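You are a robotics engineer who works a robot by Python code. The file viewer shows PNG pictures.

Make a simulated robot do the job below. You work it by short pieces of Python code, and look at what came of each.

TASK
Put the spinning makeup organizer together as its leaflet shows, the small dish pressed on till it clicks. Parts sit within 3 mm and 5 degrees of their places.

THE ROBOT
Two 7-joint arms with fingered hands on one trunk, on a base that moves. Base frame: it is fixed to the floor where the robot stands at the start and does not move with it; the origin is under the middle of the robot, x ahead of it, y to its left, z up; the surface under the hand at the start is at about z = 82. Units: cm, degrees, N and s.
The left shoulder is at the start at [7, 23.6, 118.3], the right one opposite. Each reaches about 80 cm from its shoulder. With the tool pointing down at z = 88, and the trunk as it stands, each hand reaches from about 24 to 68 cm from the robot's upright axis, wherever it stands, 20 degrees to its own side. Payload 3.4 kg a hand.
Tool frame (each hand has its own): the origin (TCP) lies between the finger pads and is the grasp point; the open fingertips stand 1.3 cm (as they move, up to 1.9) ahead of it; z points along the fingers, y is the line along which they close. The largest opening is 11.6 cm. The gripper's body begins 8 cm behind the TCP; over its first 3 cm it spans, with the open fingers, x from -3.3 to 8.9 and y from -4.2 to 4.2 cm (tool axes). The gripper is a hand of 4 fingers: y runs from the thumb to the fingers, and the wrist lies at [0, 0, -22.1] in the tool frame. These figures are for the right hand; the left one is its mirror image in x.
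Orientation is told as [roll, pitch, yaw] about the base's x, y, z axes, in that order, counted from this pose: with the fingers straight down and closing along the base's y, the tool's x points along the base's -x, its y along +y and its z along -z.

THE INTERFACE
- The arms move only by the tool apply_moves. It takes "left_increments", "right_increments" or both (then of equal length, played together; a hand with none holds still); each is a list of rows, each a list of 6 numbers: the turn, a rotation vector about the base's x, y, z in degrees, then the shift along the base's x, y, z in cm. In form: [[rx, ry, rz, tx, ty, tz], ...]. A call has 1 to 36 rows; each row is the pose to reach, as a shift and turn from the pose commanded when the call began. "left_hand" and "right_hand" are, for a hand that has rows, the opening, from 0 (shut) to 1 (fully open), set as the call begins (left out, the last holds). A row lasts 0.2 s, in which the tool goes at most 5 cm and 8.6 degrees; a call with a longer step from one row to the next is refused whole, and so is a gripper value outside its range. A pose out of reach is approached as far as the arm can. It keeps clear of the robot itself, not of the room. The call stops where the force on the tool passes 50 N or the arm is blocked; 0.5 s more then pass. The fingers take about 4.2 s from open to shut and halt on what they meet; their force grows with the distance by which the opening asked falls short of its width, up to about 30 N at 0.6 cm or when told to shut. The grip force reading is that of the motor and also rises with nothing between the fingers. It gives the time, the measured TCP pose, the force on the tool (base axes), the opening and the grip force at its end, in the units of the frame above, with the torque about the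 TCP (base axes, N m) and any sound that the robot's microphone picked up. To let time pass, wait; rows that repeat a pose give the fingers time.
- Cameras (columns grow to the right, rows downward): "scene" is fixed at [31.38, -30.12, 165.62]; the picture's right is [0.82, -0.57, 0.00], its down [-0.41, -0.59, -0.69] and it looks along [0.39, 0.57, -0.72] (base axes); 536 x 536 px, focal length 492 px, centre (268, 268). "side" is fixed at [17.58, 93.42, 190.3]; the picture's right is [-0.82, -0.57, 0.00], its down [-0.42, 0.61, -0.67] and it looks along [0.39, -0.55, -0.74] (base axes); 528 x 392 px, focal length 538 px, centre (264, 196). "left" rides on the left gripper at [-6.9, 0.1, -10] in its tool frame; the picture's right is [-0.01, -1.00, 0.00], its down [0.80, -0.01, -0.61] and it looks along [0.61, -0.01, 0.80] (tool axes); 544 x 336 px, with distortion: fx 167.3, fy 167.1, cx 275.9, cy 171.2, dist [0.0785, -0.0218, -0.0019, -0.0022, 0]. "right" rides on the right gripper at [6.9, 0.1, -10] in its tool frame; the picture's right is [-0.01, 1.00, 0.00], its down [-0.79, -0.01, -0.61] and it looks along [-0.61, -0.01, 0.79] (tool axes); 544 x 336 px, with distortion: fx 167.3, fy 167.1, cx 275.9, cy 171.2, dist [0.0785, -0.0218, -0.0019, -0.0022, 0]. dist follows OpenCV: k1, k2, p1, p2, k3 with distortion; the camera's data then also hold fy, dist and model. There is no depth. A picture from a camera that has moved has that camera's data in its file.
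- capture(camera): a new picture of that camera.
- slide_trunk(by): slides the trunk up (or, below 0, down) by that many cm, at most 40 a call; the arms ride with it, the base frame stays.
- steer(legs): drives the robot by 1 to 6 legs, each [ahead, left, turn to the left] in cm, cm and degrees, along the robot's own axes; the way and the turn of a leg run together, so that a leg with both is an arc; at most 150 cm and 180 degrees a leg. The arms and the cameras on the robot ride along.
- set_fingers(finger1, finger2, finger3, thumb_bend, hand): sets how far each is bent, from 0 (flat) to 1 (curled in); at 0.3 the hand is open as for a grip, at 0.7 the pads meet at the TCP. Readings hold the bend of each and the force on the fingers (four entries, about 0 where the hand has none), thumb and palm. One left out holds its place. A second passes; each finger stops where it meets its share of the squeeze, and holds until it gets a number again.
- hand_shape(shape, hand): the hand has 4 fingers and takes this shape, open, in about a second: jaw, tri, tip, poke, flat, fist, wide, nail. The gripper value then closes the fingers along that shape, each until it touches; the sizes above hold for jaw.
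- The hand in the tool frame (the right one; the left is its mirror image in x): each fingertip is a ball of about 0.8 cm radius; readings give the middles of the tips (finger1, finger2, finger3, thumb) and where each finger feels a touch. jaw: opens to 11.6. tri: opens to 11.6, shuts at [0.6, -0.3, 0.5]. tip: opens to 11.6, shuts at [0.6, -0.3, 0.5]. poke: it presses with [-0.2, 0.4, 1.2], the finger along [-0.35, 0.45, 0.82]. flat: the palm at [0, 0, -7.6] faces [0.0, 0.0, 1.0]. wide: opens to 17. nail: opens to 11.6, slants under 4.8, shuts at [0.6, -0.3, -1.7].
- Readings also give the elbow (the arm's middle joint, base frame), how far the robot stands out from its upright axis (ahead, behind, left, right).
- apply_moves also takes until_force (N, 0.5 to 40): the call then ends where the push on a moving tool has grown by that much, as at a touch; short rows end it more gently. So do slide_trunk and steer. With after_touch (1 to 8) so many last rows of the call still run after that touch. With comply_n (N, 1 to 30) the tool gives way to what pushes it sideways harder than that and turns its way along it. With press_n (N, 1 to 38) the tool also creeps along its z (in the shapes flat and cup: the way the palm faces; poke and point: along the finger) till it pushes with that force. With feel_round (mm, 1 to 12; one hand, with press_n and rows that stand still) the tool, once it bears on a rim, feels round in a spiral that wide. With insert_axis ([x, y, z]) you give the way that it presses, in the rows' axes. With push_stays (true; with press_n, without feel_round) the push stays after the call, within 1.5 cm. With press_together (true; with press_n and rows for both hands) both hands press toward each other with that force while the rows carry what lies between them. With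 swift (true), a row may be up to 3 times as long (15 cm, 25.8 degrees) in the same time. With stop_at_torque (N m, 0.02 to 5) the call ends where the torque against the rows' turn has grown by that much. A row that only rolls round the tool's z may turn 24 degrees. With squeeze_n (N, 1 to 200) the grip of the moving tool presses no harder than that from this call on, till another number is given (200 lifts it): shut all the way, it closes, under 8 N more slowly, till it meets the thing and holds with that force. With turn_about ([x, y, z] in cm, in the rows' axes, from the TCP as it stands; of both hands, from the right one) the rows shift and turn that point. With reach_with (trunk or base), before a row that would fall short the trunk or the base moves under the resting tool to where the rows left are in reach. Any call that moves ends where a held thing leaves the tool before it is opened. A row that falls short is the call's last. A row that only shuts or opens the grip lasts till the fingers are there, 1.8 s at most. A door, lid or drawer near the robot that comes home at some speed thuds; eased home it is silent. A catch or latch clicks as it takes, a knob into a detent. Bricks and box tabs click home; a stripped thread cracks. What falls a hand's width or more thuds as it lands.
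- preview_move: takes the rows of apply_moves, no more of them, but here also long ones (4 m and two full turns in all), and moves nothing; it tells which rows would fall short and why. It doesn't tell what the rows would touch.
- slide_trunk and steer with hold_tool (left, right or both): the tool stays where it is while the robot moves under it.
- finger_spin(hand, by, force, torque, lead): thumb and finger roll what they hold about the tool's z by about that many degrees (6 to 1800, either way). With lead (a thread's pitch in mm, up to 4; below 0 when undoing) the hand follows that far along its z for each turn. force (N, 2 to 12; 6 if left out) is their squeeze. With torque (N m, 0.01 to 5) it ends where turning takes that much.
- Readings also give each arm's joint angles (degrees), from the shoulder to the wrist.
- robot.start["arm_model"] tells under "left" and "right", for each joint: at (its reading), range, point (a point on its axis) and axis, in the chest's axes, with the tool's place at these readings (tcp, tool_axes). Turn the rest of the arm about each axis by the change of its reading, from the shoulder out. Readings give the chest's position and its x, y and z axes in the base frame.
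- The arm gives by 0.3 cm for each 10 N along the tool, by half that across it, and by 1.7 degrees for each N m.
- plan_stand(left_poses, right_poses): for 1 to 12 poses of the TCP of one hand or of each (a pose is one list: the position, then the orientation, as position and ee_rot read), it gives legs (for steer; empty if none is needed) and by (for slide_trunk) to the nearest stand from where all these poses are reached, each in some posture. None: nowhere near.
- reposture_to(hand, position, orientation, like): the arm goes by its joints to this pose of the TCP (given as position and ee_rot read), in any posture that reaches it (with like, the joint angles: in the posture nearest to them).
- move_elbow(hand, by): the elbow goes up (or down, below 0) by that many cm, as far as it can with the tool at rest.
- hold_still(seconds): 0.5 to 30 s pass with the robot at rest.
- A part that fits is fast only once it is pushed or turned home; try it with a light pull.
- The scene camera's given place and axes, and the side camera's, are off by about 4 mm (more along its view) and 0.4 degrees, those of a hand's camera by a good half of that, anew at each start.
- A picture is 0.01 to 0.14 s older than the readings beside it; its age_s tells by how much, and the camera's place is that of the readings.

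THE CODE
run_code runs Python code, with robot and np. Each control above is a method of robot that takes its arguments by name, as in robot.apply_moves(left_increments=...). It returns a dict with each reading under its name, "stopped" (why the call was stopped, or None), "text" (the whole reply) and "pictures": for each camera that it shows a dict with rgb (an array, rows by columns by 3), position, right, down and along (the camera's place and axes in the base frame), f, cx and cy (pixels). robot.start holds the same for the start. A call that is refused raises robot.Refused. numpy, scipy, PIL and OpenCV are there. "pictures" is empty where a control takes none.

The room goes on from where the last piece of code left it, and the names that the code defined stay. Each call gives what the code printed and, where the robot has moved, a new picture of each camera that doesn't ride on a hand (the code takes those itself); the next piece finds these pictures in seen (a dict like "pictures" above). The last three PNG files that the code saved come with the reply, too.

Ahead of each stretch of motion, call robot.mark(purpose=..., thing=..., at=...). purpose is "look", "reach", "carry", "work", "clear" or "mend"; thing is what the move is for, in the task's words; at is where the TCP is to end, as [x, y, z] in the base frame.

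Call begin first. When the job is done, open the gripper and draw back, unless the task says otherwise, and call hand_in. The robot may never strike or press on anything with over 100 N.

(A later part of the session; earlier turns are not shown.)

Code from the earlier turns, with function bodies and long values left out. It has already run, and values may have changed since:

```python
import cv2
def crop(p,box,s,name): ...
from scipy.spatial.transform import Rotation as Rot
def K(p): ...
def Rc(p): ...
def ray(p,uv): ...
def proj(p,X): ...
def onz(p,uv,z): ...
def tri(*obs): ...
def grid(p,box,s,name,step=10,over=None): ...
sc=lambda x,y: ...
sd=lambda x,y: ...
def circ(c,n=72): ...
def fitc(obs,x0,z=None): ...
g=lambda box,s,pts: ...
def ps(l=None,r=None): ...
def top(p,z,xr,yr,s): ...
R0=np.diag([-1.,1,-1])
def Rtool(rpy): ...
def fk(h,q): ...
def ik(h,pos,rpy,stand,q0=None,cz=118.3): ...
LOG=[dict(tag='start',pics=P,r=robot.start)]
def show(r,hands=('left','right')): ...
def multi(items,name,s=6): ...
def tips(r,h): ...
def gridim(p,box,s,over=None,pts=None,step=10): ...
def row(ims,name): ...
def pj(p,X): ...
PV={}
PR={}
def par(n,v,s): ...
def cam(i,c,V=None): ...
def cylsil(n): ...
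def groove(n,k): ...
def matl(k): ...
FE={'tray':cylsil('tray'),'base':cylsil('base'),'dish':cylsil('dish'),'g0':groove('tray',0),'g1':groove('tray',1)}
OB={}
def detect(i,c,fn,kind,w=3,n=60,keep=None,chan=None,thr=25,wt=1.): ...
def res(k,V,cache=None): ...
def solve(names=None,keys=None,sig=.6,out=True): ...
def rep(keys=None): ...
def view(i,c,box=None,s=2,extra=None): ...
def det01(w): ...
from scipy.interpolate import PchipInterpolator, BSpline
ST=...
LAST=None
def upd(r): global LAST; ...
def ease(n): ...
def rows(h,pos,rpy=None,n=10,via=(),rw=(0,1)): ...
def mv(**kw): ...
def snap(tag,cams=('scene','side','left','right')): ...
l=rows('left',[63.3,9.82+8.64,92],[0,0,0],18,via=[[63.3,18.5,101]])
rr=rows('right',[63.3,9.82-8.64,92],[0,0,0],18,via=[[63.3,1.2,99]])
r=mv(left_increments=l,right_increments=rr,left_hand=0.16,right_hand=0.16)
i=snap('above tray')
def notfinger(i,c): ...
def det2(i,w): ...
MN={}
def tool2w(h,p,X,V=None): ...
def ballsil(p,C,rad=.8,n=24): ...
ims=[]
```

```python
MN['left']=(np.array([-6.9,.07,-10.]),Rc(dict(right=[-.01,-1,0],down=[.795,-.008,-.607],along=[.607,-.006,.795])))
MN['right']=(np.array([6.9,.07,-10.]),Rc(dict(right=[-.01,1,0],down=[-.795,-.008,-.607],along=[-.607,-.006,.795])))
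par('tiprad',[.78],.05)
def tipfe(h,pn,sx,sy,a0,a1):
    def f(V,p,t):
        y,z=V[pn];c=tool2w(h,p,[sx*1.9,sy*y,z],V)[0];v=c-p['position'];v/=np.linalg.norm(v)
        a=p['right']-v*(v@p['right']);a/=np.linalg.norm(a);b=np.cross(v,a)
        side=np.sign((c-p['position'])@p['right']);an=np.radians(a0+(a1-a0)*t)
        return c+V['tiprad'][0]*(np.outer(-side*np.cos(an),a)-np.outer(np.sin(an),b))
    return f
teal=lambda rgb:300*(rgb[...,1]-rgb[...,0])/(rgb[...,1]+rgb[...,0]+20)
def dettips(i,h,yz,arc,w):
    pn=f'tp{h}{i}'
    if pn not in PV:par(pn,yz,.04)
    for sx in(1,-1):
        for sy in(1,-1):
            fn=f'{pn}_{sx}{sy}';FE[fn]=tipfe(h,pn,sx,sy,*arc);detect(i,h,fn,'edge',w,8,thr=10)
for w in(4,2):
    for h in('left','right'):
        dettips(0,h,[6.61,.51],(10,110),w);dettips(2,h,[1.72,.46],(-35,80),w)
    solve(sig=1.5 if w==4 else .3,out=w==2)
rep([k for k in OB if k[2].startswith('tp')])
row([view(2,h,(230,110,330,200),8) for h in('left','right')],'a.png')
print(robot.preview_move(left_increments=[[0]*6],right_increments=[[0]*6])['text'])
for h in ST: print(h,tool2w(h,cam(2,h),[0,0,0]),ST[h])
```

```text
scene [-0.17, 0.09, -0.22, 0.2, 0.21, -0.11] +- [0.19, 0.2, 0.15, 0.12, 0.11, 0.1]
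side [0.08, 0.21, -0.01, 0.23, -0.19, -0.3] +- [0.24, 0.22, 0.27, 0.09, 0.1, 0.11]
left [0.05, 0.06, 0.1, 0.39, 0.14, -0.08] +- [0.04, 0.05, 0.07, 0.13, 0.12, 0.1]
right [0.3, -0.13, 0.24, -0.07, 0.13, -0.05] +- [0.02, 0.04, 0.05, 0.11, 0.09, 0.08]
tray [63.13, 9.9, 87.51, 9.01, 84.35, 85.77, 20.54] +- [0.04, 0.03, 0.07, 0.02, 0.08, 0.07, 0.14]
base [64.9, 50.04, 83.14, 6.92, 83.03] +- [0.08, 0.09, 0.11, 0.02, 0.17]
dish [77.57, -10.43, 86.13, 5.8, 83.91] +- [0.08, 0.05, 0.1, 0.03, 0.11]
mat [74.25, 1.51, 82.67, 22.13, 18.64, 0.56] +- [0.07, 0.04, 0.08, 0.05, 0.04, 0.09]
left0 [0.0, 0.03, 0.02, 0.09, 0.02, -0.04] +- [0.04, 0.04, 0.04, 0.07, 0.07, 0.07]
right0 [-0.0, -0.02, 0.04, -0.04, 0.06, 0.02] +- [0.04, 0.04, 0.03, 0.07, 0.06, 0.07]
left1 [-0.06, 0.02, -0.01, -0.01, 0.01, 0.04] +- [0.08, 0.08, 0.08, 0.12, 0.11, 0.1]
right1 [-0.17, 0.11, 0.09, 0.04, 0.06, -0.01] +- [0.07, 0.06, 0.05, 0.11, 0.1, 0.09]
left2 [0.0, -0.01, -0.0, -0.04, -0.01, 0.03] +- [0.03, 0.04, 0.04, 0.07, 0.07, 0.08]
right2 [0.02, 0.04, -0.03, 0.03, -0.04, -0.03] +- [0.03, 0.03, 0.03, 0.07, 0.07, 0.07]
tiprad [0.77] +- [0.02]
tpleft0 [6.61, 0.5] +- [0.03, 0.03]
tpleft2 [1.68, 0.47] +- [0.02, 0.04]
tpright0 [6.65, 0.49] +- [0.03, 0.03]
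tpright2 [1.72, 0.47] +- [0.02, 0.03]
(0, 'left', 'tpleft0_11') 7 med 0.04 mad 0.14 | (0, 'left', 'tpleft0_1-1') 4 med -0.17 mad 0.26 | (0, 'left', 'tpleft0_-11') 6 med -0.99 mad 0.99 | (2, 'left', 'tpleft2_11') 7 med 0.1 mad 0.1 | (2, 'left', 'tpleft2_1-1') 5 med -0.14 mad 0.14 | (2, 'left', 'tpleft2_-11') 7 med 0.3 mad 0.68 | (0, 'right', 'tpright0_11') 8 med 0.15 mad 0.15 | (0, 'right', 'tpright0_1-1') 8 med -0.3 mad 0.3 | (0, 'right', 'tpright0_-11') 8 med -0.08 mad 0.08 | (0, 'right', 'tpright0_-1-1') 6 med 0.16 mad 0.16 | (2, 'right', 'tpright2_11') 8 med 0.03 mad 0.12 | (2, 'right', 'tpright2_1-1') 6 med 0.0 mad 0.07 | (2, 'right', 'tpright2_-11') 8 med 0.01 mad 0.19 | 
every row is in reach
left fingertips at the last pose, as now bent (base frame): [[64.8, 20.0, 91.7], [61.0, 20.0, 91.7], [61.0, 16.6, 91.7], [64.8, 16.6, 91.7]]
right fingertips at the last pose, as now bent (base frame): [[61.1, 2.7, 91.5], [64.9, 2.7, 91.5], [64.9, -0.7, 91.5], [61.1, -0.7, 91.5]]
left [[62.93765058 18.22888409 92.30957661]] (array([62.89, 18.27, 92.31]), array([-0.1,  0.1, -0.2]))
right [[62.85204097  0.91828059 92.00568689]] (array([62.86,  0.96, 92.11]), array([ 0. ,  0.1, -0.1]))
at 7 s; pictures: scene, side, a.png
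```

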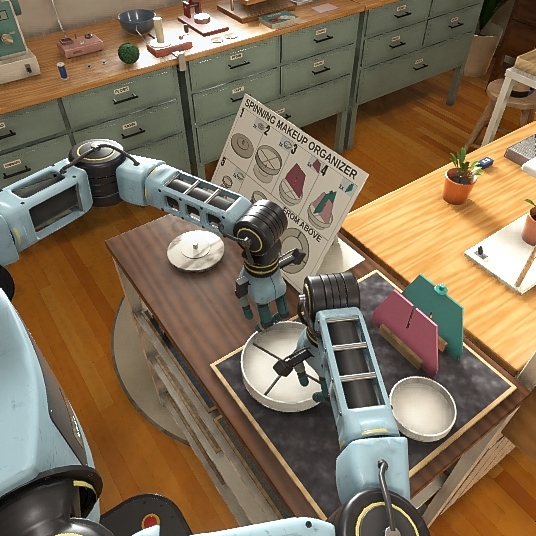

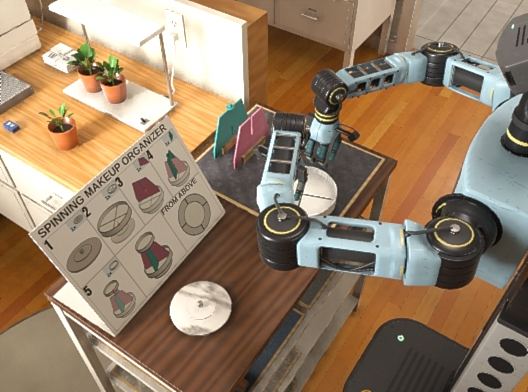

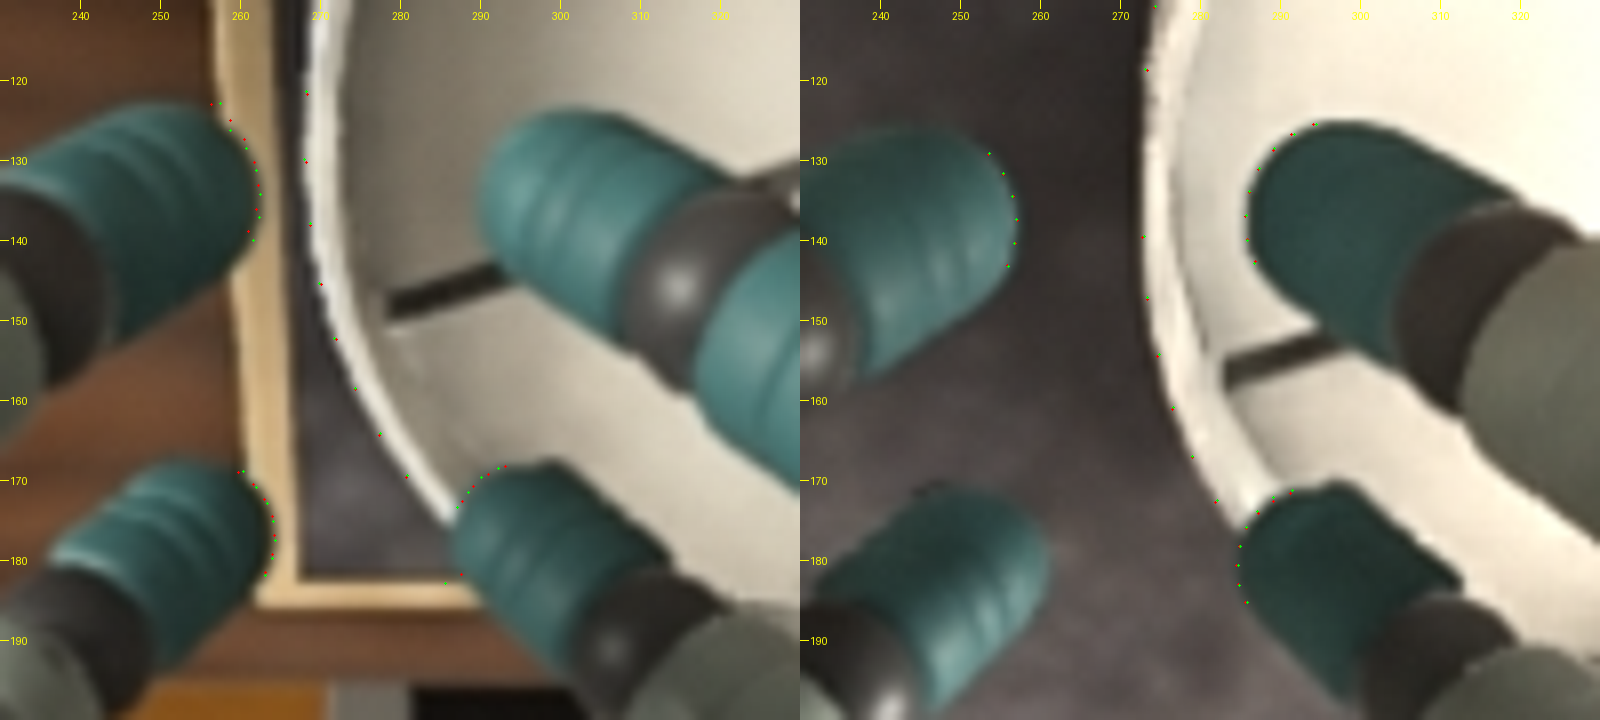

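```python
def tcp(i,h):
    p=cam(i,h);X=tool2w(h,p,np.vstack([np.zeros(3),np.eye(3)]));Rt=(X[1:]-X[0]).T
    return X[0],Rot.from_matrix(Rt@R0).as_euler('xyz',degrees=True)
for h in ST: ST[h]=tcp(2,h)
robot.mark(purpose='reach',thing='large tray of the organizer',at=[63.13,1.26,87.25])
r=mv(left_increments=rows('left',[63.13,9.9+8.64,87.25],[0,0,0],7,via=[[63.13,18.54,90]]),right_increments=rows('right',[63.13,9.9-8.64,87.25],[0,0,0],7,via=[[63.13,1.26,90]]),until_force=4)
if r['stopped'] is None:
    r=mv(left_increments=[[0]*6],right_increments=[[0]*6],left_hand=0,right_hand=0,squeeze_n=14);print(r['text'])
i=snap('tray gripped')
row([view(i,'left',(200,0,544,240),2.3),view(i,'right',(200,0,544,240),2.3)],'a.png')
```

```text
t 9.5 stopped None base [14.65, 9.85, -0.0] {}
  left position=[63.18, 18.5, 87.25] ee_rot=[-0.1, 0.1, -0.2] force=[-0.4, 0.0, 1.7] torque=[-0.08, 0.0, -0.04] width=1.88 finger_force=0.0
  right position=[63.13, 1.36, 87.5] ee_rot=[-0.1, 0.1, -0.1] force=[-0.1, 0.5, 0.3] torque=[-0.01, -0.01, -0.02] width=1.86 finger_force=0.0
t 11.4 stopped None base [14.65, 9.85, -0.0] {}
  left position=[63.16, 18.7, 87.12] ee_rot=[-0.1, 0.2, -0.2] force=[0.3, 0.1, 0.1] torque=[-0.03, 0.0, -0.01] width=0.0 finger_force=13.9
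  right position=[63.15, 1.39, 87.45] ee_rot=[0.0, 0.1, -0.1] force=[0.9, -0.5, 0.0] torque=[0.0, 0.0, 0.0] width=0.06 finger_force=13.4
time_s: 11.4
left_position: [63.16, 18.7, 87.12]
left_ee_rot: [-0.1, 0.2, -0.2]
left_force: [0.3, 0.1, 0.1]
left_mean force: [-0.01, -0.39, 1.13]
left_torque: [-0.03, 0.0, -0.01]
left_width: 0.0
left_finger_force: 13.9
left_shape: jaw
left_bend: [0.7, 0.71, 0.71, 0.72]
left_finger forces: [13.0, 12.0, 11.9, 0.1, 13.0, 0.1]
left_fingertips: [[-1.96, 0.8, 0.44], [1.93, 0.59, 0.4], [1.92, -0.67, 0.38], [-1.89, -0.63, 0.44]]
left_touch: [[-1.67, 0.33, 0.44], [1.73, 0.11, 0.44], [2.03, -0.19, 0.46], [-1.99, -0.01, 0.33]]
left_joint angles: [80.0, 29.2, -92.8, 91.4, -99.0, 82.5, -26.9]
left_elbow: [46.59, 44.02, 113.76]
right_position: [63.15, 1.39, 87.45]
right_ee_rot: [0.0, 0.1, -0.1]
right_force: [0.9, -0.5, 0.0]
right_mean force: [0.28, -0.05, 0.08]
right_torque: [0.0, 0.0, 0.0]
right_width: 0.06
right_finger_force: 13.4
right_shape: jaw
right_bend: [0.71, 0.71, 0.71, 0.72]
right_finger forces: [12.0, 11.4, 11.3, 0.0, 11.7, 0.1]
right_fingertips: [[1.98, 0.68, 0.49], [-1.86, 0.71, 0.46], [-1.93, -0.71, 0.39], [1.92, -0.67, 0.43]]
right_touch: [[2.0, 0.2, 0.38], [-1.94, 0.09, 0.45], [-1.74, -0.05, 0.38], [1.78, -0.11, 0.35]]
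right_joint angles: [72.1, 27.6, -82.3, 90.6, -105.9, 89.4, 152.1]
right_elbow: [46.24, -24.03, 110.99]
left joints allow a turn about the tool's z of: [140.0, -200.0]
right joints allow a turn about the tool's z of: [20.0, -320.0]
trunk travel left (down, up): [-69.0, 25.0]
robot x, y, heading: [14.65, 9.85, -0.0]
stands out: [57.9, 26.3, 40.8, 40.4]
chest position: [15.17, 9.72, 118.27]
chest axes: [[1.0, -0.0013, -0.0034], [0.0013, 1.0, 0.0], [0.0034, 0.0, 1.0]]
snap 3
at 11 s; pictures: scene, side, a.png
```

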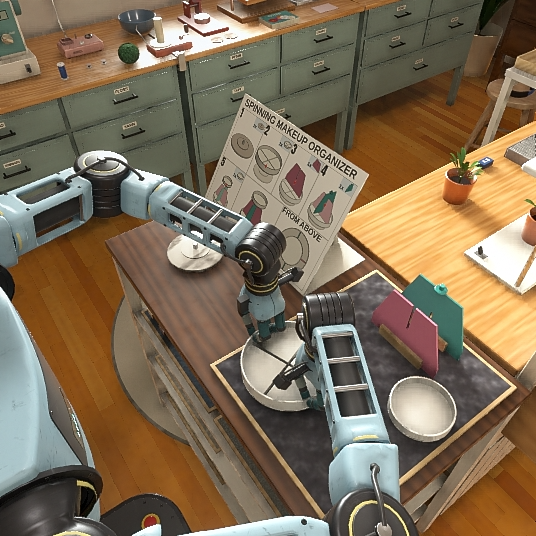

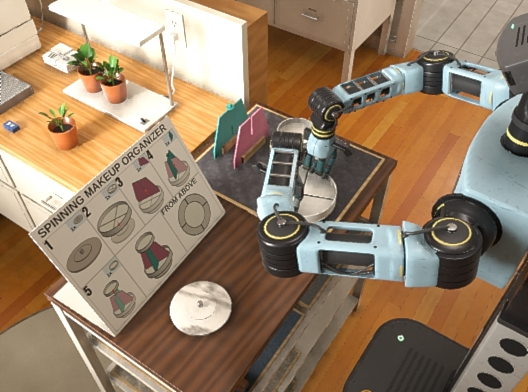

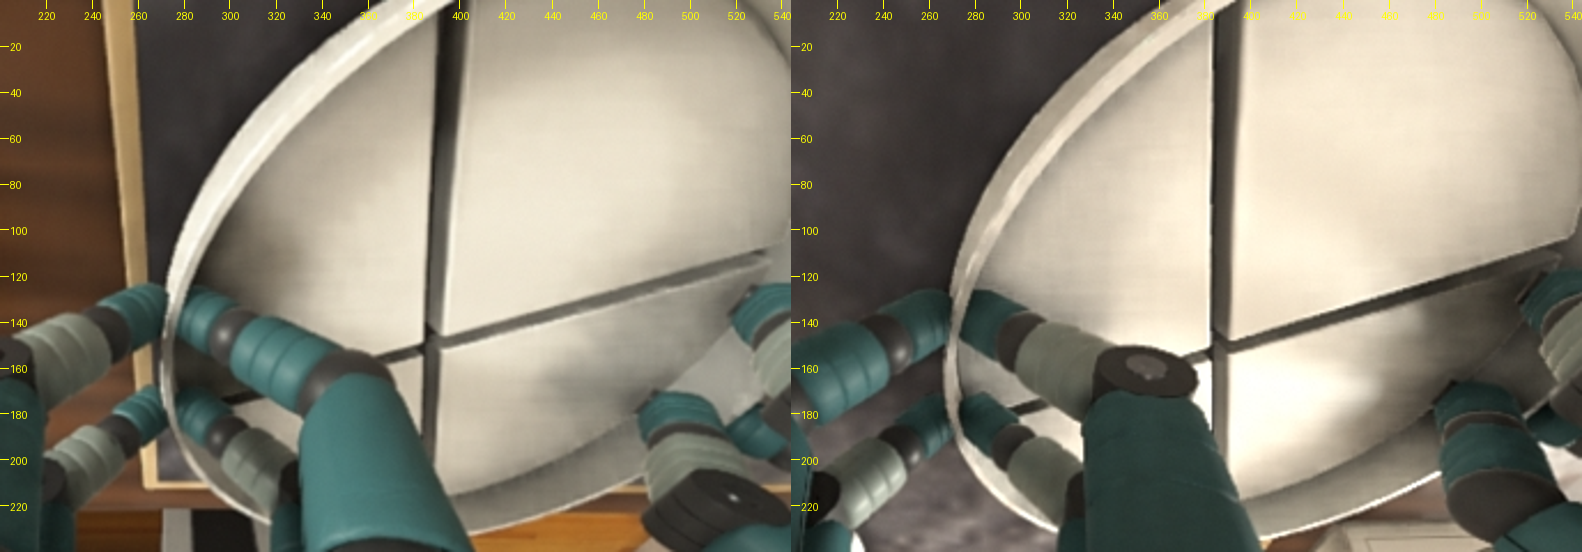

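```python
def rel(d,n,rot=(0,0,0)):
    return (ease(n)[:,None]*np.r_[rot,d]).tolist()
print(robot.preview_move(left_increments=[[0,0,0,0,0,6],[0,0,0,1.8,13.2,4],[0,0,0,1.8,13.2,0]],right_increments=[[0,0,0,0,0,6],[0,0,0,1.8,13.2,4],[0,0,0,1.8,13.2,0]])['text'])
robot.mark(purpose='carry',thing='large tray of the organizer',at=[64.9,41.4,88.5])
a=rel([0,0,6],7);r=mv(left_increments=a,right_increments=a)
print(r['left_finger forces'],r['right_finger forces'])
if r['stopped'] is None:
    r=upd(robot.steer(legs=[[0,27,0]]));show(r)
```

```text
every row is in reach
left fingertips at the last pose, as now bent (base frame): [[66.8, 32.6, 86.7], [63.0, 32.4, 86.7], [63.0, 31.1, 86.7], [66.7, 31.3, 86.7]]
right fingertips at the last pose, as now bent (base frame): [[63.2, 15.2, 86.9], [67.0, 15.2, 86.9], [67.0, 13.8, 86.9], [63.2, 13.8, 86.9]]
t 13.2 stopped None base [14.65, 9.85, -0.0] {}
  left position=[63.17, 18.6, 93.0] ee_rot=[-0.1, 0.1, -0.2] force=[0.3, -2.2, -2.0] torque=[-0.02, 0.01, 0.04] width=0.0 finger_force=14.2
  right position=[63.2, 1.27, 93.33] ee_rot=[0.0, 0.1, -0.1] force=[0.7, 2.3, -1.9] torque=[0.03, 0.02, -0.03] width=0.06 finger_force=14.5
[12.7, 11.4, 13.0, 0.0, 13.1, 0.1] [12.7, 12.3, 11.2, 0.0, 11.4, 0.1]
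t 15.7 stopped None base [14.69, 37.04, 0.0] {}
  left position=[63.15, 46.13, 92.85] ee_rot=[0.0, 0.0, 0.2] force=[-1.0, -1.7, -0.9] torque=[0.0, -0.02, 0.0] width=0.0 finger_force=14.2
  right position=[63.23, 28.92, 93.31] ee_rot=[-0.1, 0.1, 0.0] force=[0.7, 1.9, -2.4] torque=[0.01, 0.0, -0.01] width=0.06 finger_force=14.1
at 16 s; pictures: scene, side
```

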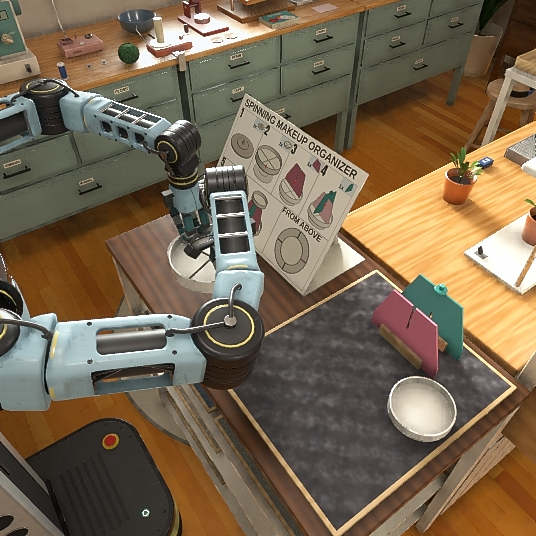

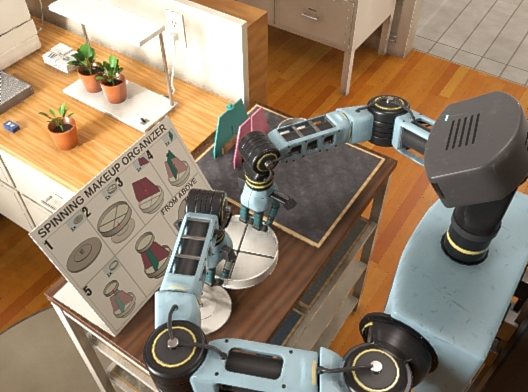

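```python
i=snap('tray beside base')
for h in ST: print(tcp(i,h))
def addtray(n,v,s=(1,1,1,.02,1,1,3,1.5,1.5)):
    # v: cx,cy,zrim,R,(unused),(unused),yaw,tiltx,tilty
    par(n,v,s)
    def T(V,X):
        v=V[n];return X@cv2.Rodrigues(np.radians([v[7],v[8],0.]))[0].T+v[:3]
    def sil(V,p,t):
        v=V[n];a=t*2*np.pi;nn=np.c_[np.cos(a),np.sin(a)];vis=((p['position'][:2]-v[:2]-v[3]*nn)*nn).sum(1)>0
        return T(V,np.c_[v[3]*nn,np.where(vis,-3.16,0)])
    FE[n]=sil
    for k in(0,1):
        FE[f'{n}g{k}']=(lambda k:lambda V,p,t:T(V,np.c_[(t*2-1)*7.3*np.cos(np.radians(V[n][6]+90*k)),(t*2-1)*7.3*np.sin(np.radians(V[n][6]+90*k)),np.full(len(t),-1.74)]))(k)
    return T
c0=(tcp(i,'left')[0]+tcp(i,'right')[0])/2
T4=addtray('tray4',[c0[0],c0[1],93.4,9.0,0,0,20.5,0,0])
row([view(i,'left',s=2.5,extra=np.vstack([circ(PV['base']),circ([*PV['base'][:2],84.9,.55],16),circ(PV['tray4'])]))],'a.png')
row([view(i,'right',s=2.5,extra=np.vstack([circ(PV['base']),circ(PV['tray4'])]))],'b.png')
row([view(i,'side',(160,190,300,345),6,extra=circ(PV['tray4'])),view(i,'scene',(150,200,270,310),6,extra=circ(PV['tray4']))],'c.png')
```

```text
snap 4
(array([63.18984507, 46.11901079, 92.97329696]), array([ 0.04790187, -0.05524195,  0.16090186]))
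(array([63.107852  , 29.0453265 , 93.27792772]), array([-0.11516413,  0.18505185,  0.12869698]))
at 16 s; pictures: a.png, b.png, c.png
```

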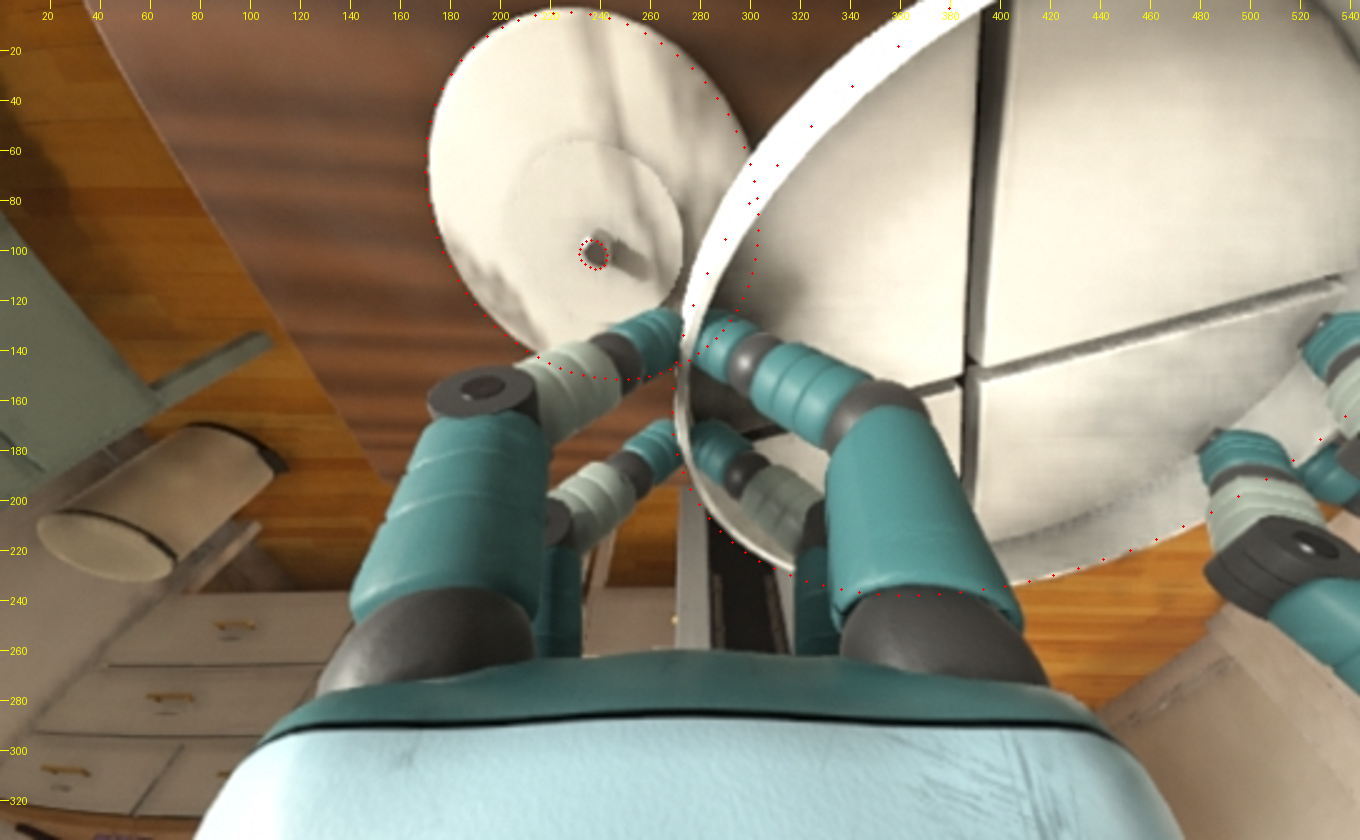

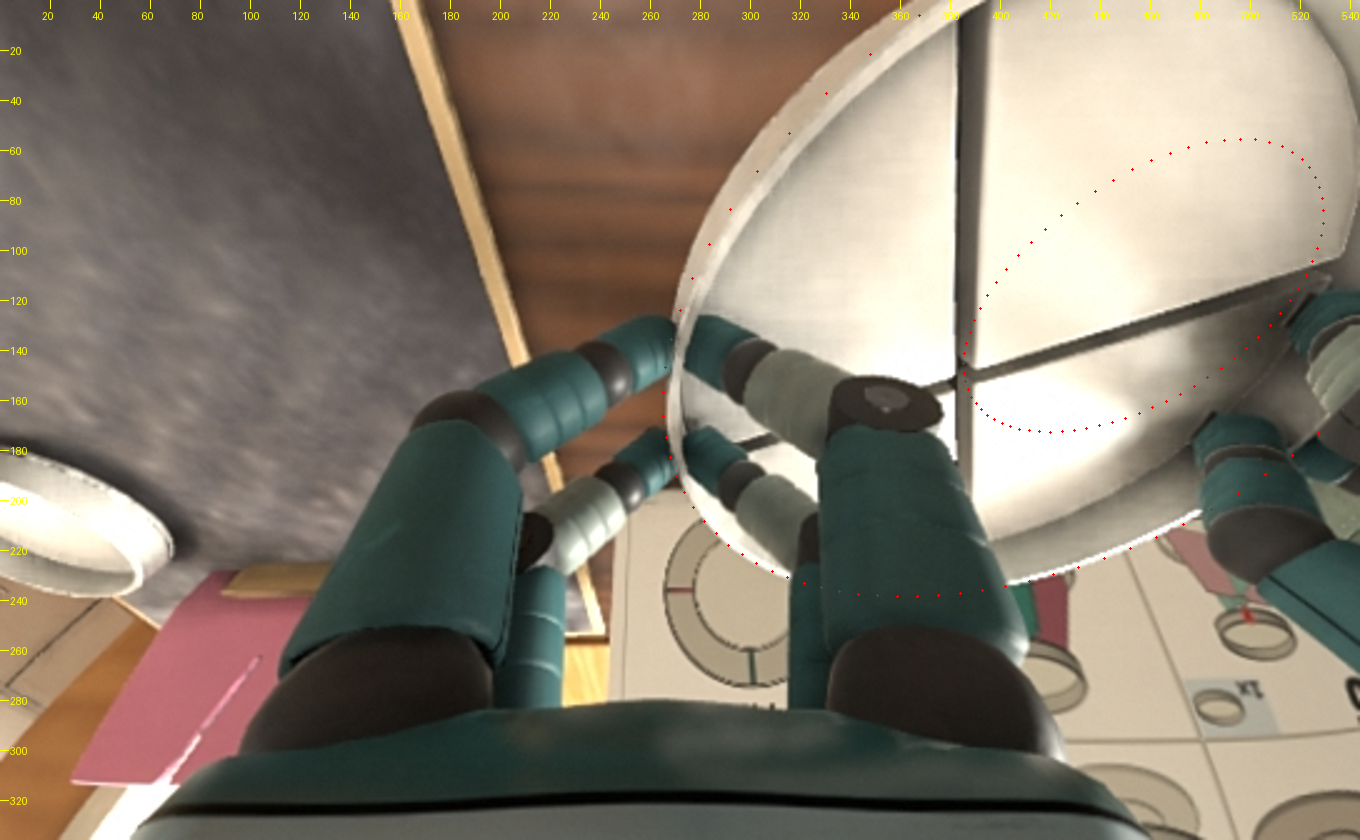

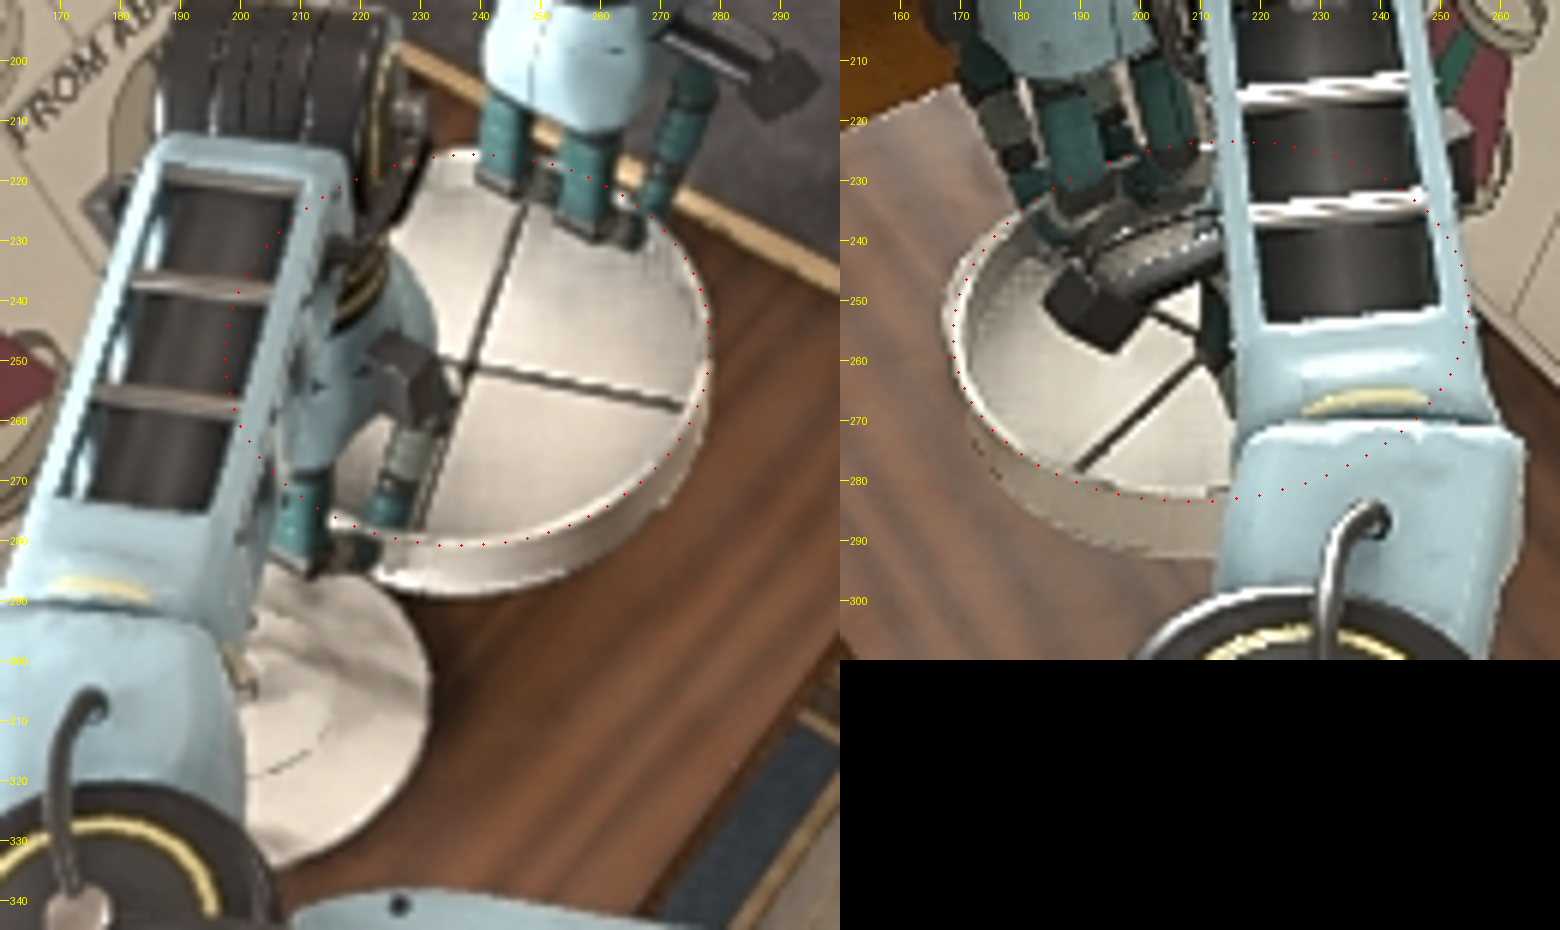

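```python
par('gw',[.26],.1)
def addge(n,T):
    for k in(0,1):
        for s in(1,-1):
            def f(V,p,t,k=k,s=s):
                a=np.radians(V[n][6]+90*k);u=(t*2-1)*7.3*s;w=V['gw'][0]*s
                return T(V,np.c_[u*np.cos(a)-w*np.sin(a),u*np.sin(a)+w*np.cos(a),np.full(len(t),-1.74)])
            FE[f'{n}e{k}{s}']=f
def dettray(i,n,w,cams,sil='edge',keep=None):
    for c in cams:
        kf0=notfinger(i,c);kf=kf0 if keep is None else (lambda uv,X:kf0(uv,X) and keep(c,uv,X))
        if c in('left','right'):
            detect(i,c,n,sil,w,80,keep=kf,thr=18)
            for k in(0,1):
                for s in(1,-1):detect(i,c,f'{n}e{k}{s}','edge+',w,20,keep=kf,thr=18,wt=.7)
        else:
            detect(i,c,n,'sil',min(w,2),60,keep=kf,thr=18)
            for k in(0,1):detect(i,c,f'{n}g{k}','dark',min(w,2),20,keep=kf,thr=40)
addge('tray4',T4)
for c in('left','right'):par(c+'4',[0]*6,[.08]*3+[.1]*3)
for w in(4,2):
    dettray(4,'tray4',w,('left','right','side','scene'),'sil');kf=notfinger(4,'left')
    detect(4,'left','basetop','sil',w,60,keep=lambda uv,X:kf(uv,X) and (uv[0]<230 or uv[1]<55))
    detect(4,'right','m1','bright',w,24,keep=notfinger(4,'right'))
    solve(sig=1.5 if w==4 else .3,out=w==2 and ['tray4','base','left4','right4','left','right','gw','tray'])
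rep([k for k in OB if k[0]==4])
print('pin top',tri((cam(4,'left'),(238,101.3)),(cam(1,'scene'),(195.3,243)),(cam(1,'side'),(200.2,302.4))))
print('plate edge',onz(cam(1,'scene'),(194.5,258),83.6),onz(cam(4,'left'),(273,92),83.6))
row([view(4,'left',(160,0,544,250),3.5)],'a.png');row([view(4,'left',(220,85,260,120),14,extra=circ([*PV['base'][:2],84.9,.5],24)),view(1,'scene',(175,230,215,275),14,extra=np.vstack([circ([*PV['base'][:2],84.9,.5],16),circ([*PV['base'][:2],83.7,3.5],40),circ([*PV['base'][:2],82.3,6.9],80)]))],'b.png')
```

```text
left [0.05, 0.08, 0.11, 0.36, 0.16, -0.07] +- [0.03, 0.04, 0.06, 0.12, 0.11, 0.09]
right [0.3, -0.13, 0.26, -0.07, 0.14, -0.06] +- [0.02, 0.04, 0.05, 0.11, 0.08, 0.07]
tray [63.14, 9.9, 87.49, 9.01, 84.32, 85.75, 20.52] +- [0.04, 0.03, 0.06, 0.02, 0.07, 0.06, 0.14]
base [64.92, 50.02, 83.08, 6.92, 82.98] +- [0.06, 0.06, 0.09, 0.02, 0.15]
tray4 [63.16, 37.63, 93.45, 9.0, 0.0, -0.0, 20.74, -1.07, 0.03] +- [0.05, 0.04, 0.07, 0.02, 1.0, 1.0, 0.15, 0.16, 0.19]
gw [0.26] +- [0.01]
left4 [-0.08, 0.09, -0.01, 0.04, 0.04, 0.02] +- [0.05, 0.05, 0.05, 0.09, 0.09, 0.09]
right4 [-0.06, 0.03, 0.05, 0.02, 0.03, -0.02] +- [0.05, 0.05, 0.05, 0.09, 0.08, 0.09]
(4, 'left', 'tray4') 30 med 0.02 mad 0.07 | (4, 'left', 'tray4e01') 15 med -0.1 mad 0.11 | (4, 'left', 'tray4e0-1') 17 med -0.02 mad 0.16 | (4, 'left', 'tray4e11') 12 med 0.25 mad 0.25 | (4, 'left', 'tray4e1-1') 13 med 0.14 mad 0.15 | (4, 'right', 'tray4') 30 med 0.03 mad 0.1 | (4, 'right', 'tray4e01') 17 med -0.01 mad 0.1 | (4, 'right', 'tray4e0-1') 14 med -0.03 mad 0.08 | (4, 'right', 'tray4e11') 13 med -0.01 mad 0.12 | (4, 'right', 'tray4e1-1') 12 med -0.19 mad 0.23 | (4, 'side', 'tray4') 23 med -0.07 mad 0.14 | (4, 'side', 'tray4g0') 11 med 0.09 mad 0.09 | (4, 'side', 'tray4g1') 11 med 0.05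 mad 0.05 | (4, 'scene', 'tray4') 10 med -0.04 mad 0.11 | (4, 'scene', 'tray4g0') 9 med 0.05 mad 0.05 | (4, 'left', 'basetop') 34 med -0.03 mad 0.09 | (4, 'right', 'm1') 11 med 0.06 mad 0.19 | 
pin top (array([64.91, 50.02, 85.21]), [array([0. , 0.3]), array([-0.2,  0.3]), array([-0.4, -0.3])])
plate edge [63.04418475 47.25202119 83.6       ] [65.48496199 46.53861173 83.6       ]
at 16 s; pictures: a.png, b.png
```

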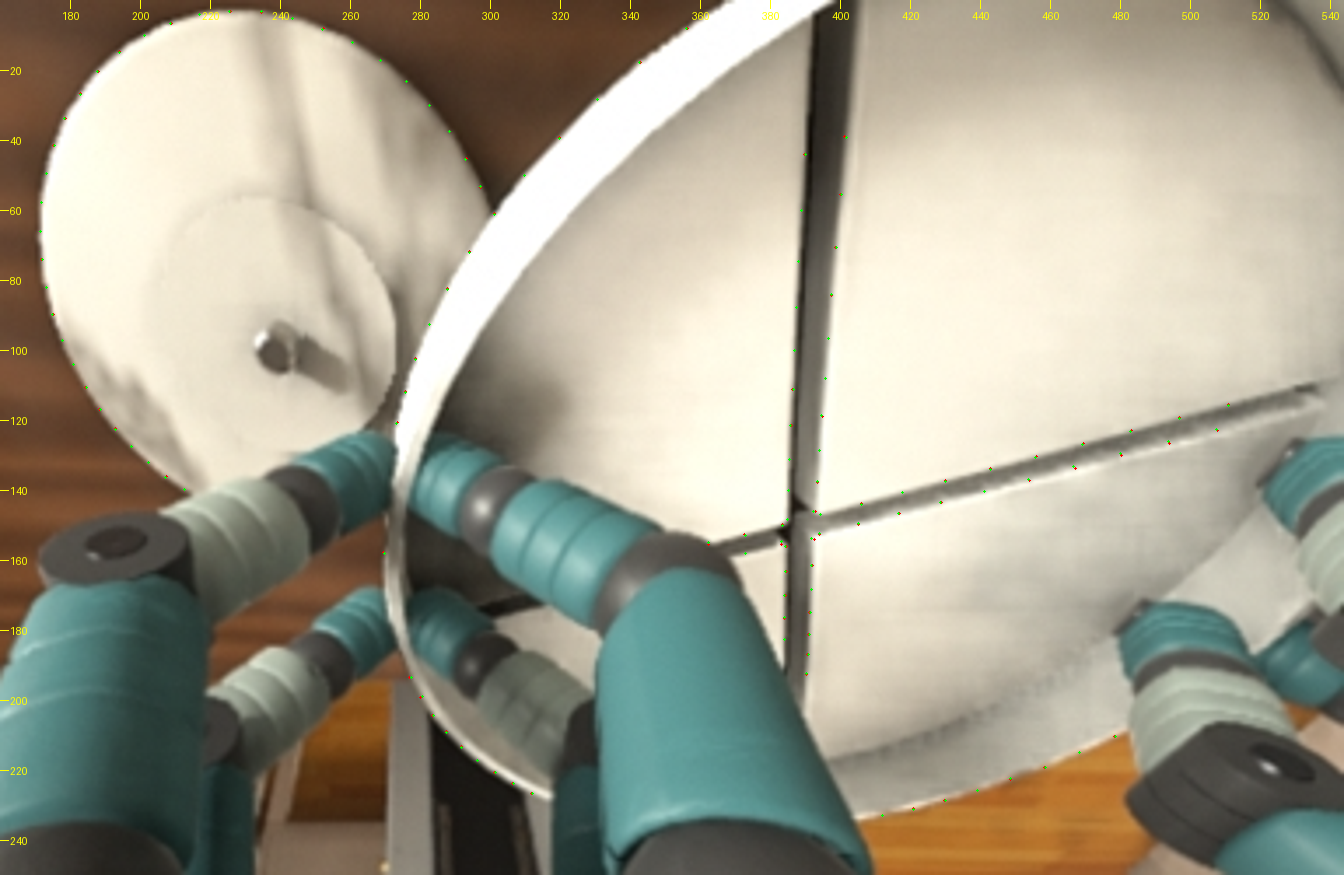

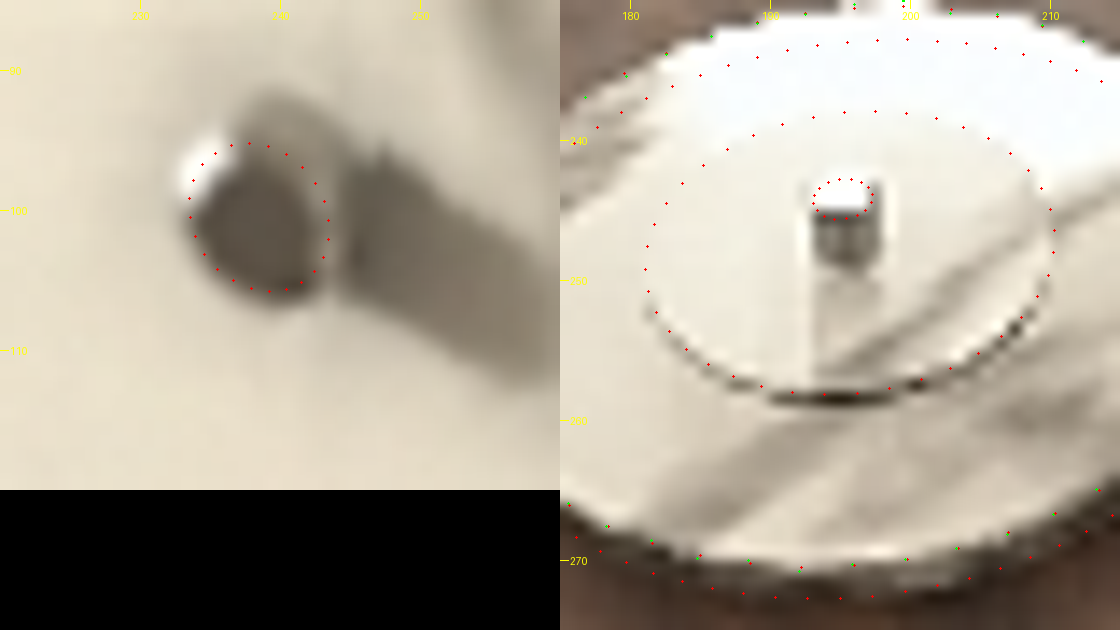

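```python
def relv(d,n,via=(),rot=(0,0,0)):
    ST['_']=(np.zeros(3),np.zeros(3))
    a=np.array(rows('_',d,None,n,via));ST.pop('_');a[:,:3]=ease(n)[:,None]*np.array(rot);return a.tolist()
G4={h:tcp(4,h)[0]-PV['tray4'][:3] for h in('left','right')};print(G4)
robot.mark(purpose='carry',thing='large tray of the organizer',at=[64.92,41.4,88.7])
r=mv(left_increments=relv([1.76,12.39,-2.3],12,[[1.76,12.39,0]]),right_increments=relv([1.76,12.39,-2.6],12,[[1.76,12.39,0]]))
i=snap('tray over pin')
for h in ST: print(tcp(i,h)[0]-G4[h],ST[h][0]-G4[h])
T5=addtray('tray5',[64.92,50.02,91.0,9.0,0,0,20.7,0,0]);addge('tray5',T5)
for w in(3,1.5):
    dettray(5,'tray5',w,('left','right','side','scene'),'sil');detect(5,'right','m1','bright',w,24,keep=notfinger(5,'right'))
    solve(['tray5','left5','right5'],[k for k in OB if k[0]==5],sig=1 if w==3 else .3,out=w<3)
rep([k for k in OB if k[0]==5])
row([view(5,'left',s=1.6,extra=circ(PV['base'])),view(5,'right',s=1.6)],'a.png');row([view(i,'side',(140,230,270,345),6),view(i,'scene',(140,190,260,290),6)],'c.png')
```

```text
{'left': array([-0.0526732 ,  8.57615648, -0.40804959]), 'right': array([ 3.94896674e-03, -8.64530820e+00, -1.88457052e-01])}
t 18.6 stopped None base [14.69, 37.04, 0.0] {}
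  left position=[64.77, 58.71, 90.61] ee_rot=[0.1, 0.0, 0.3] force=[0.4, 2.4, -0.7] torque=[0.01, 0.01, 0.05] width=0.0 finger_force=14.9
  right position=[65.06, 41.41, 90.84] ee_rot=[-0.1, 0.1, 0.1] force=[-0.8, -3.6, -1.2] torque=[0.01, 0.0, 0.04] width=0.06 finger_force=13.9
snap 5
[64.70687958 49.87704228 90.99547373] [64.8226732  50.13384352 91.01804959]
[64.94950943 50.26445126 90.99072852] [65.05605103 50.0553082  91.02845705]
tray5 [64.83, 50.07, 91.06, 8.96, -0.0, 0.0, 21.27, -0.47, -0.04] +- [0.02, 0.02, 0.03, 0.01, 1.0, 1.0, 0.12, 0.16, 0.17]
left5 [-0.1, 0.02, -0.04, 0.02, 0.07, -0.0] +- [0.03, 0.03, 0.03, 0.07, 0.07, 0.08]
right5 [-0.11, -0.03, 0.05, -0.03, 0.07, 0.02] +- [0.03, 0.03, 0.03, 0.07, 0.06, 0.07]
(5, 'left', 'tray5') 29 med 0.34 mad 0.34 | (5, 'left', 'tray5e01') 14 med -0.02 mad 0.08 | (5, 'left', 'tray5e0-1') 17 med -0.02 mad 0.16 | (5, 'left', 'tray5e11') 11 med 0.46 mad 0.46 | (5, 'left', 'tray5e1-1') 13 med -0.01 mad 0.07 | (5, 'right', 'tray5') 29 med 0.09 mad 0.12 | (5, 'right', 'tray5e01') 17 med -0.28 mad 0.28 | (5, 'right', 'tray5e0-1') 14 med 0.03 mad 0.07 | (5, 'right', 'tray5e11') 13 med 0.09 mad 0.11 | (5, 'right', 'tray5e1-1') 12 med -0.41 mad 0.41 | (5, 'side', 'tray5') 23 med -0.21 mad 0.21 | (5, 'side', 'tray5g0') 12 med 0.1 mad 0.1 | (5, 'side', 'tray5g1') 13 med 0.14 mad 0.14 | (5, 'scene', 'tray5') 13 med -0.17 mad 0.17 | (5, 'right', 'm1') 7 med 0.16 mad 0.16 |
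at 19 s; pictures: scene, side, a.png, c.png
```

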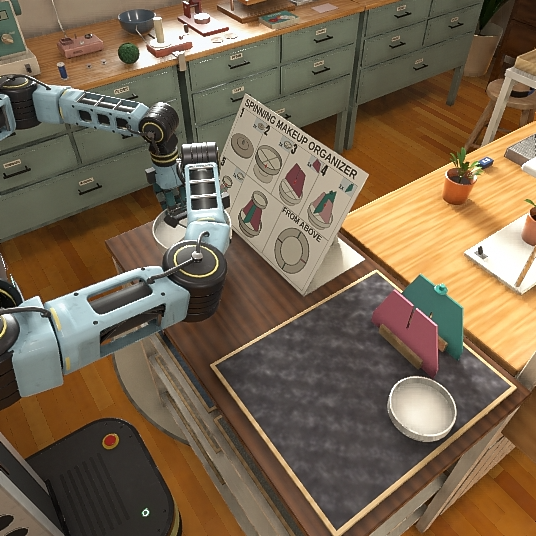

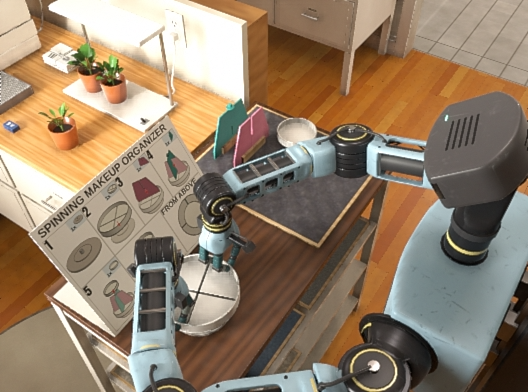

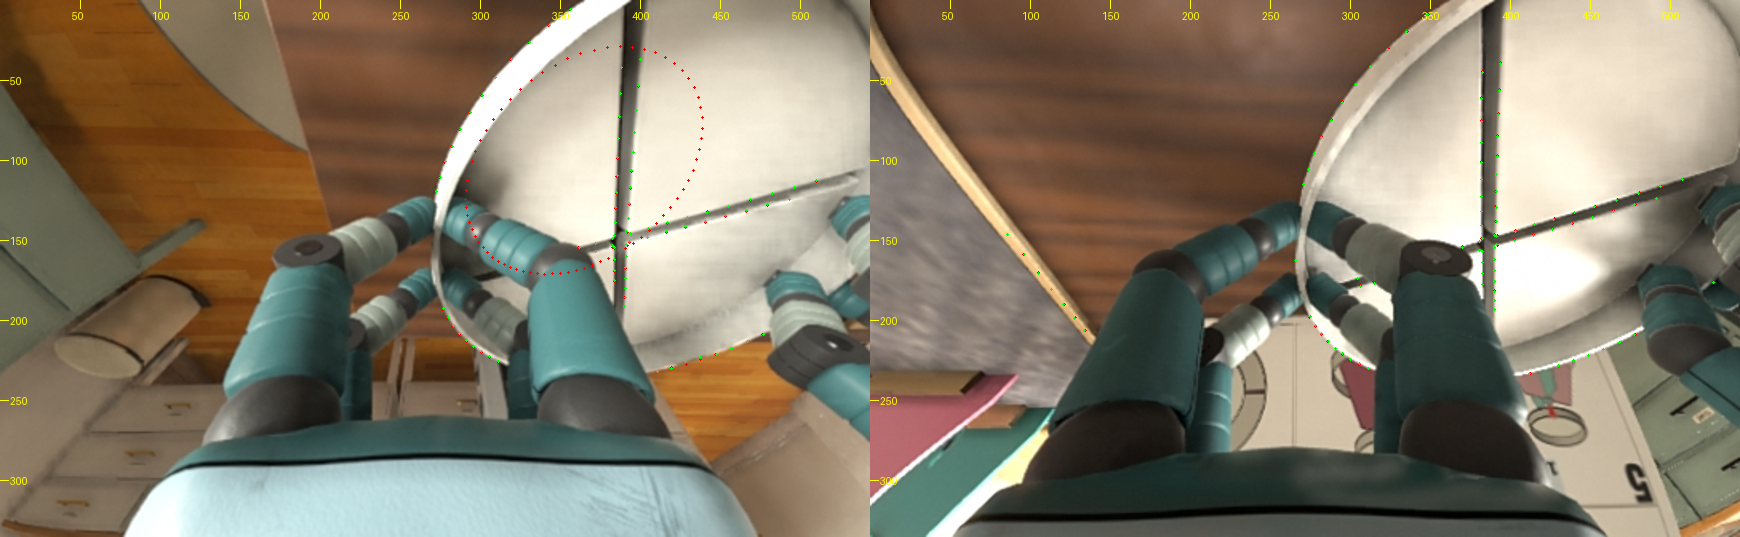

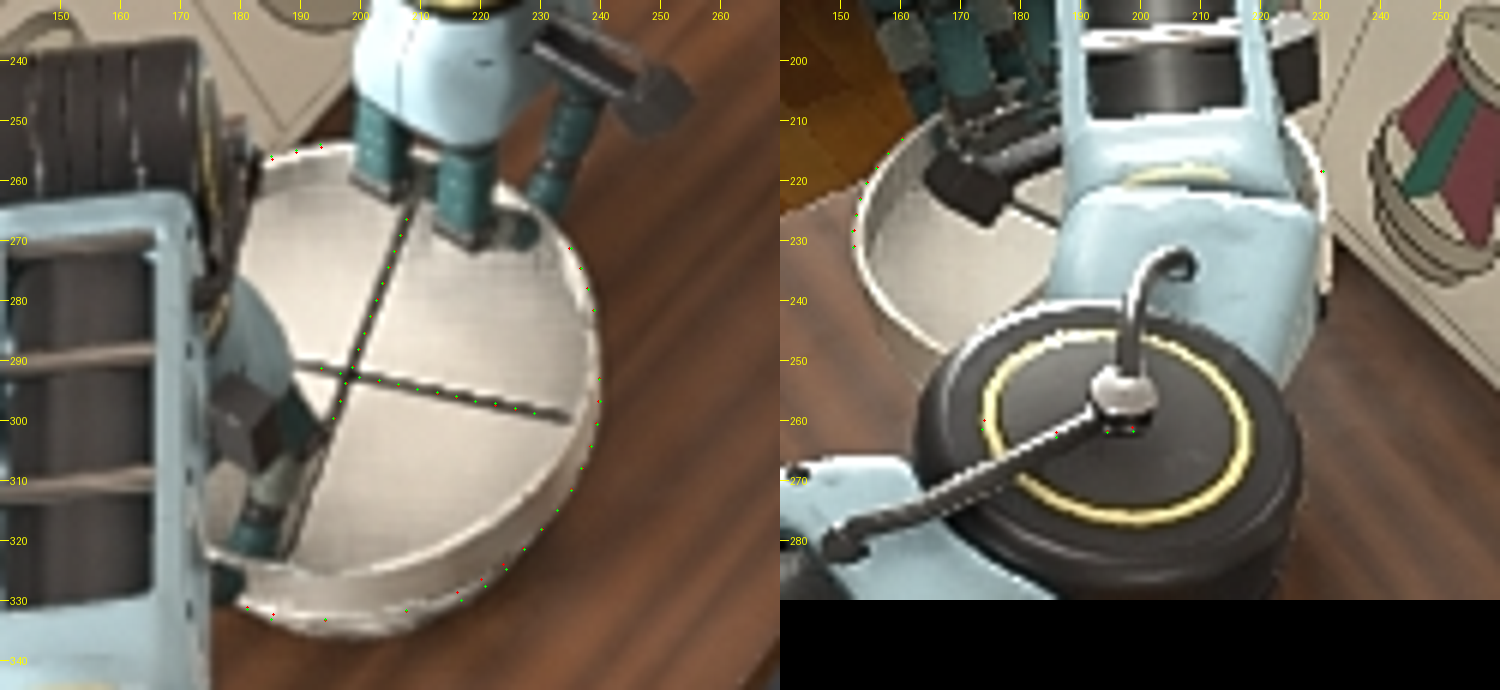

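```python
robot.mark(purpose='carry',thing='large tray of the organizer',at=[64.95,41.4,88.5])
a=[[0,0,0,.05,-.02,-.2*k] for k in range(1,16)]
r=mv(left_increments=a,right_increments=a,until_force=4)
for h in ST: print(ST[h][0]-G4[h])
print(r['text'][:300])
```

```text
t 22.0 stopped stopped in row 15 (left hand): the force on the tool changed by as much as was asked; the commanded pose now lies on the row's line, as far along as the tool got base [14.69, 37.04, 0.0] {}
  left position=[64.92, 58.54, 87.97] ee_rot=[0.0, 0.0, 0.2] force=[-2.0, -0.2, -0.8] torque=[-0.05, 0.0, -0.02] width=0.0 finger_force=14.3
  right position=[64.98, 41.37, 88.25] ee_rot=[-0.1, 0.2, 0.0] force=[-0.5, 0.6, -0.6] torque=[0.0, 0.05, -0.08] width=0.06 finger_force=13.9
[64.9726732  49.96384352 88.37804959]
[64.97605103 50.0153082  88.43845705]
time_s: 22.0
left_position: [64.92, 58.54, 87.97]
left_ee_rot: [0.0, 0.0, 0.2]
left_force: [-2.0, -0.2, -0.8]
left_torque: [-0.05, 0.0, -0.02]
left_width: 0.0
left_finger_force: 14.3
left_shape: jaw
left_bend: [0.7, 0.71, 0.71, 0.7]
left_finger forces: [11.7, 13.1, 12.6, 0.1, 14.6, 0.1]
left_fingert
at 22 s; pictures: scene, side
```

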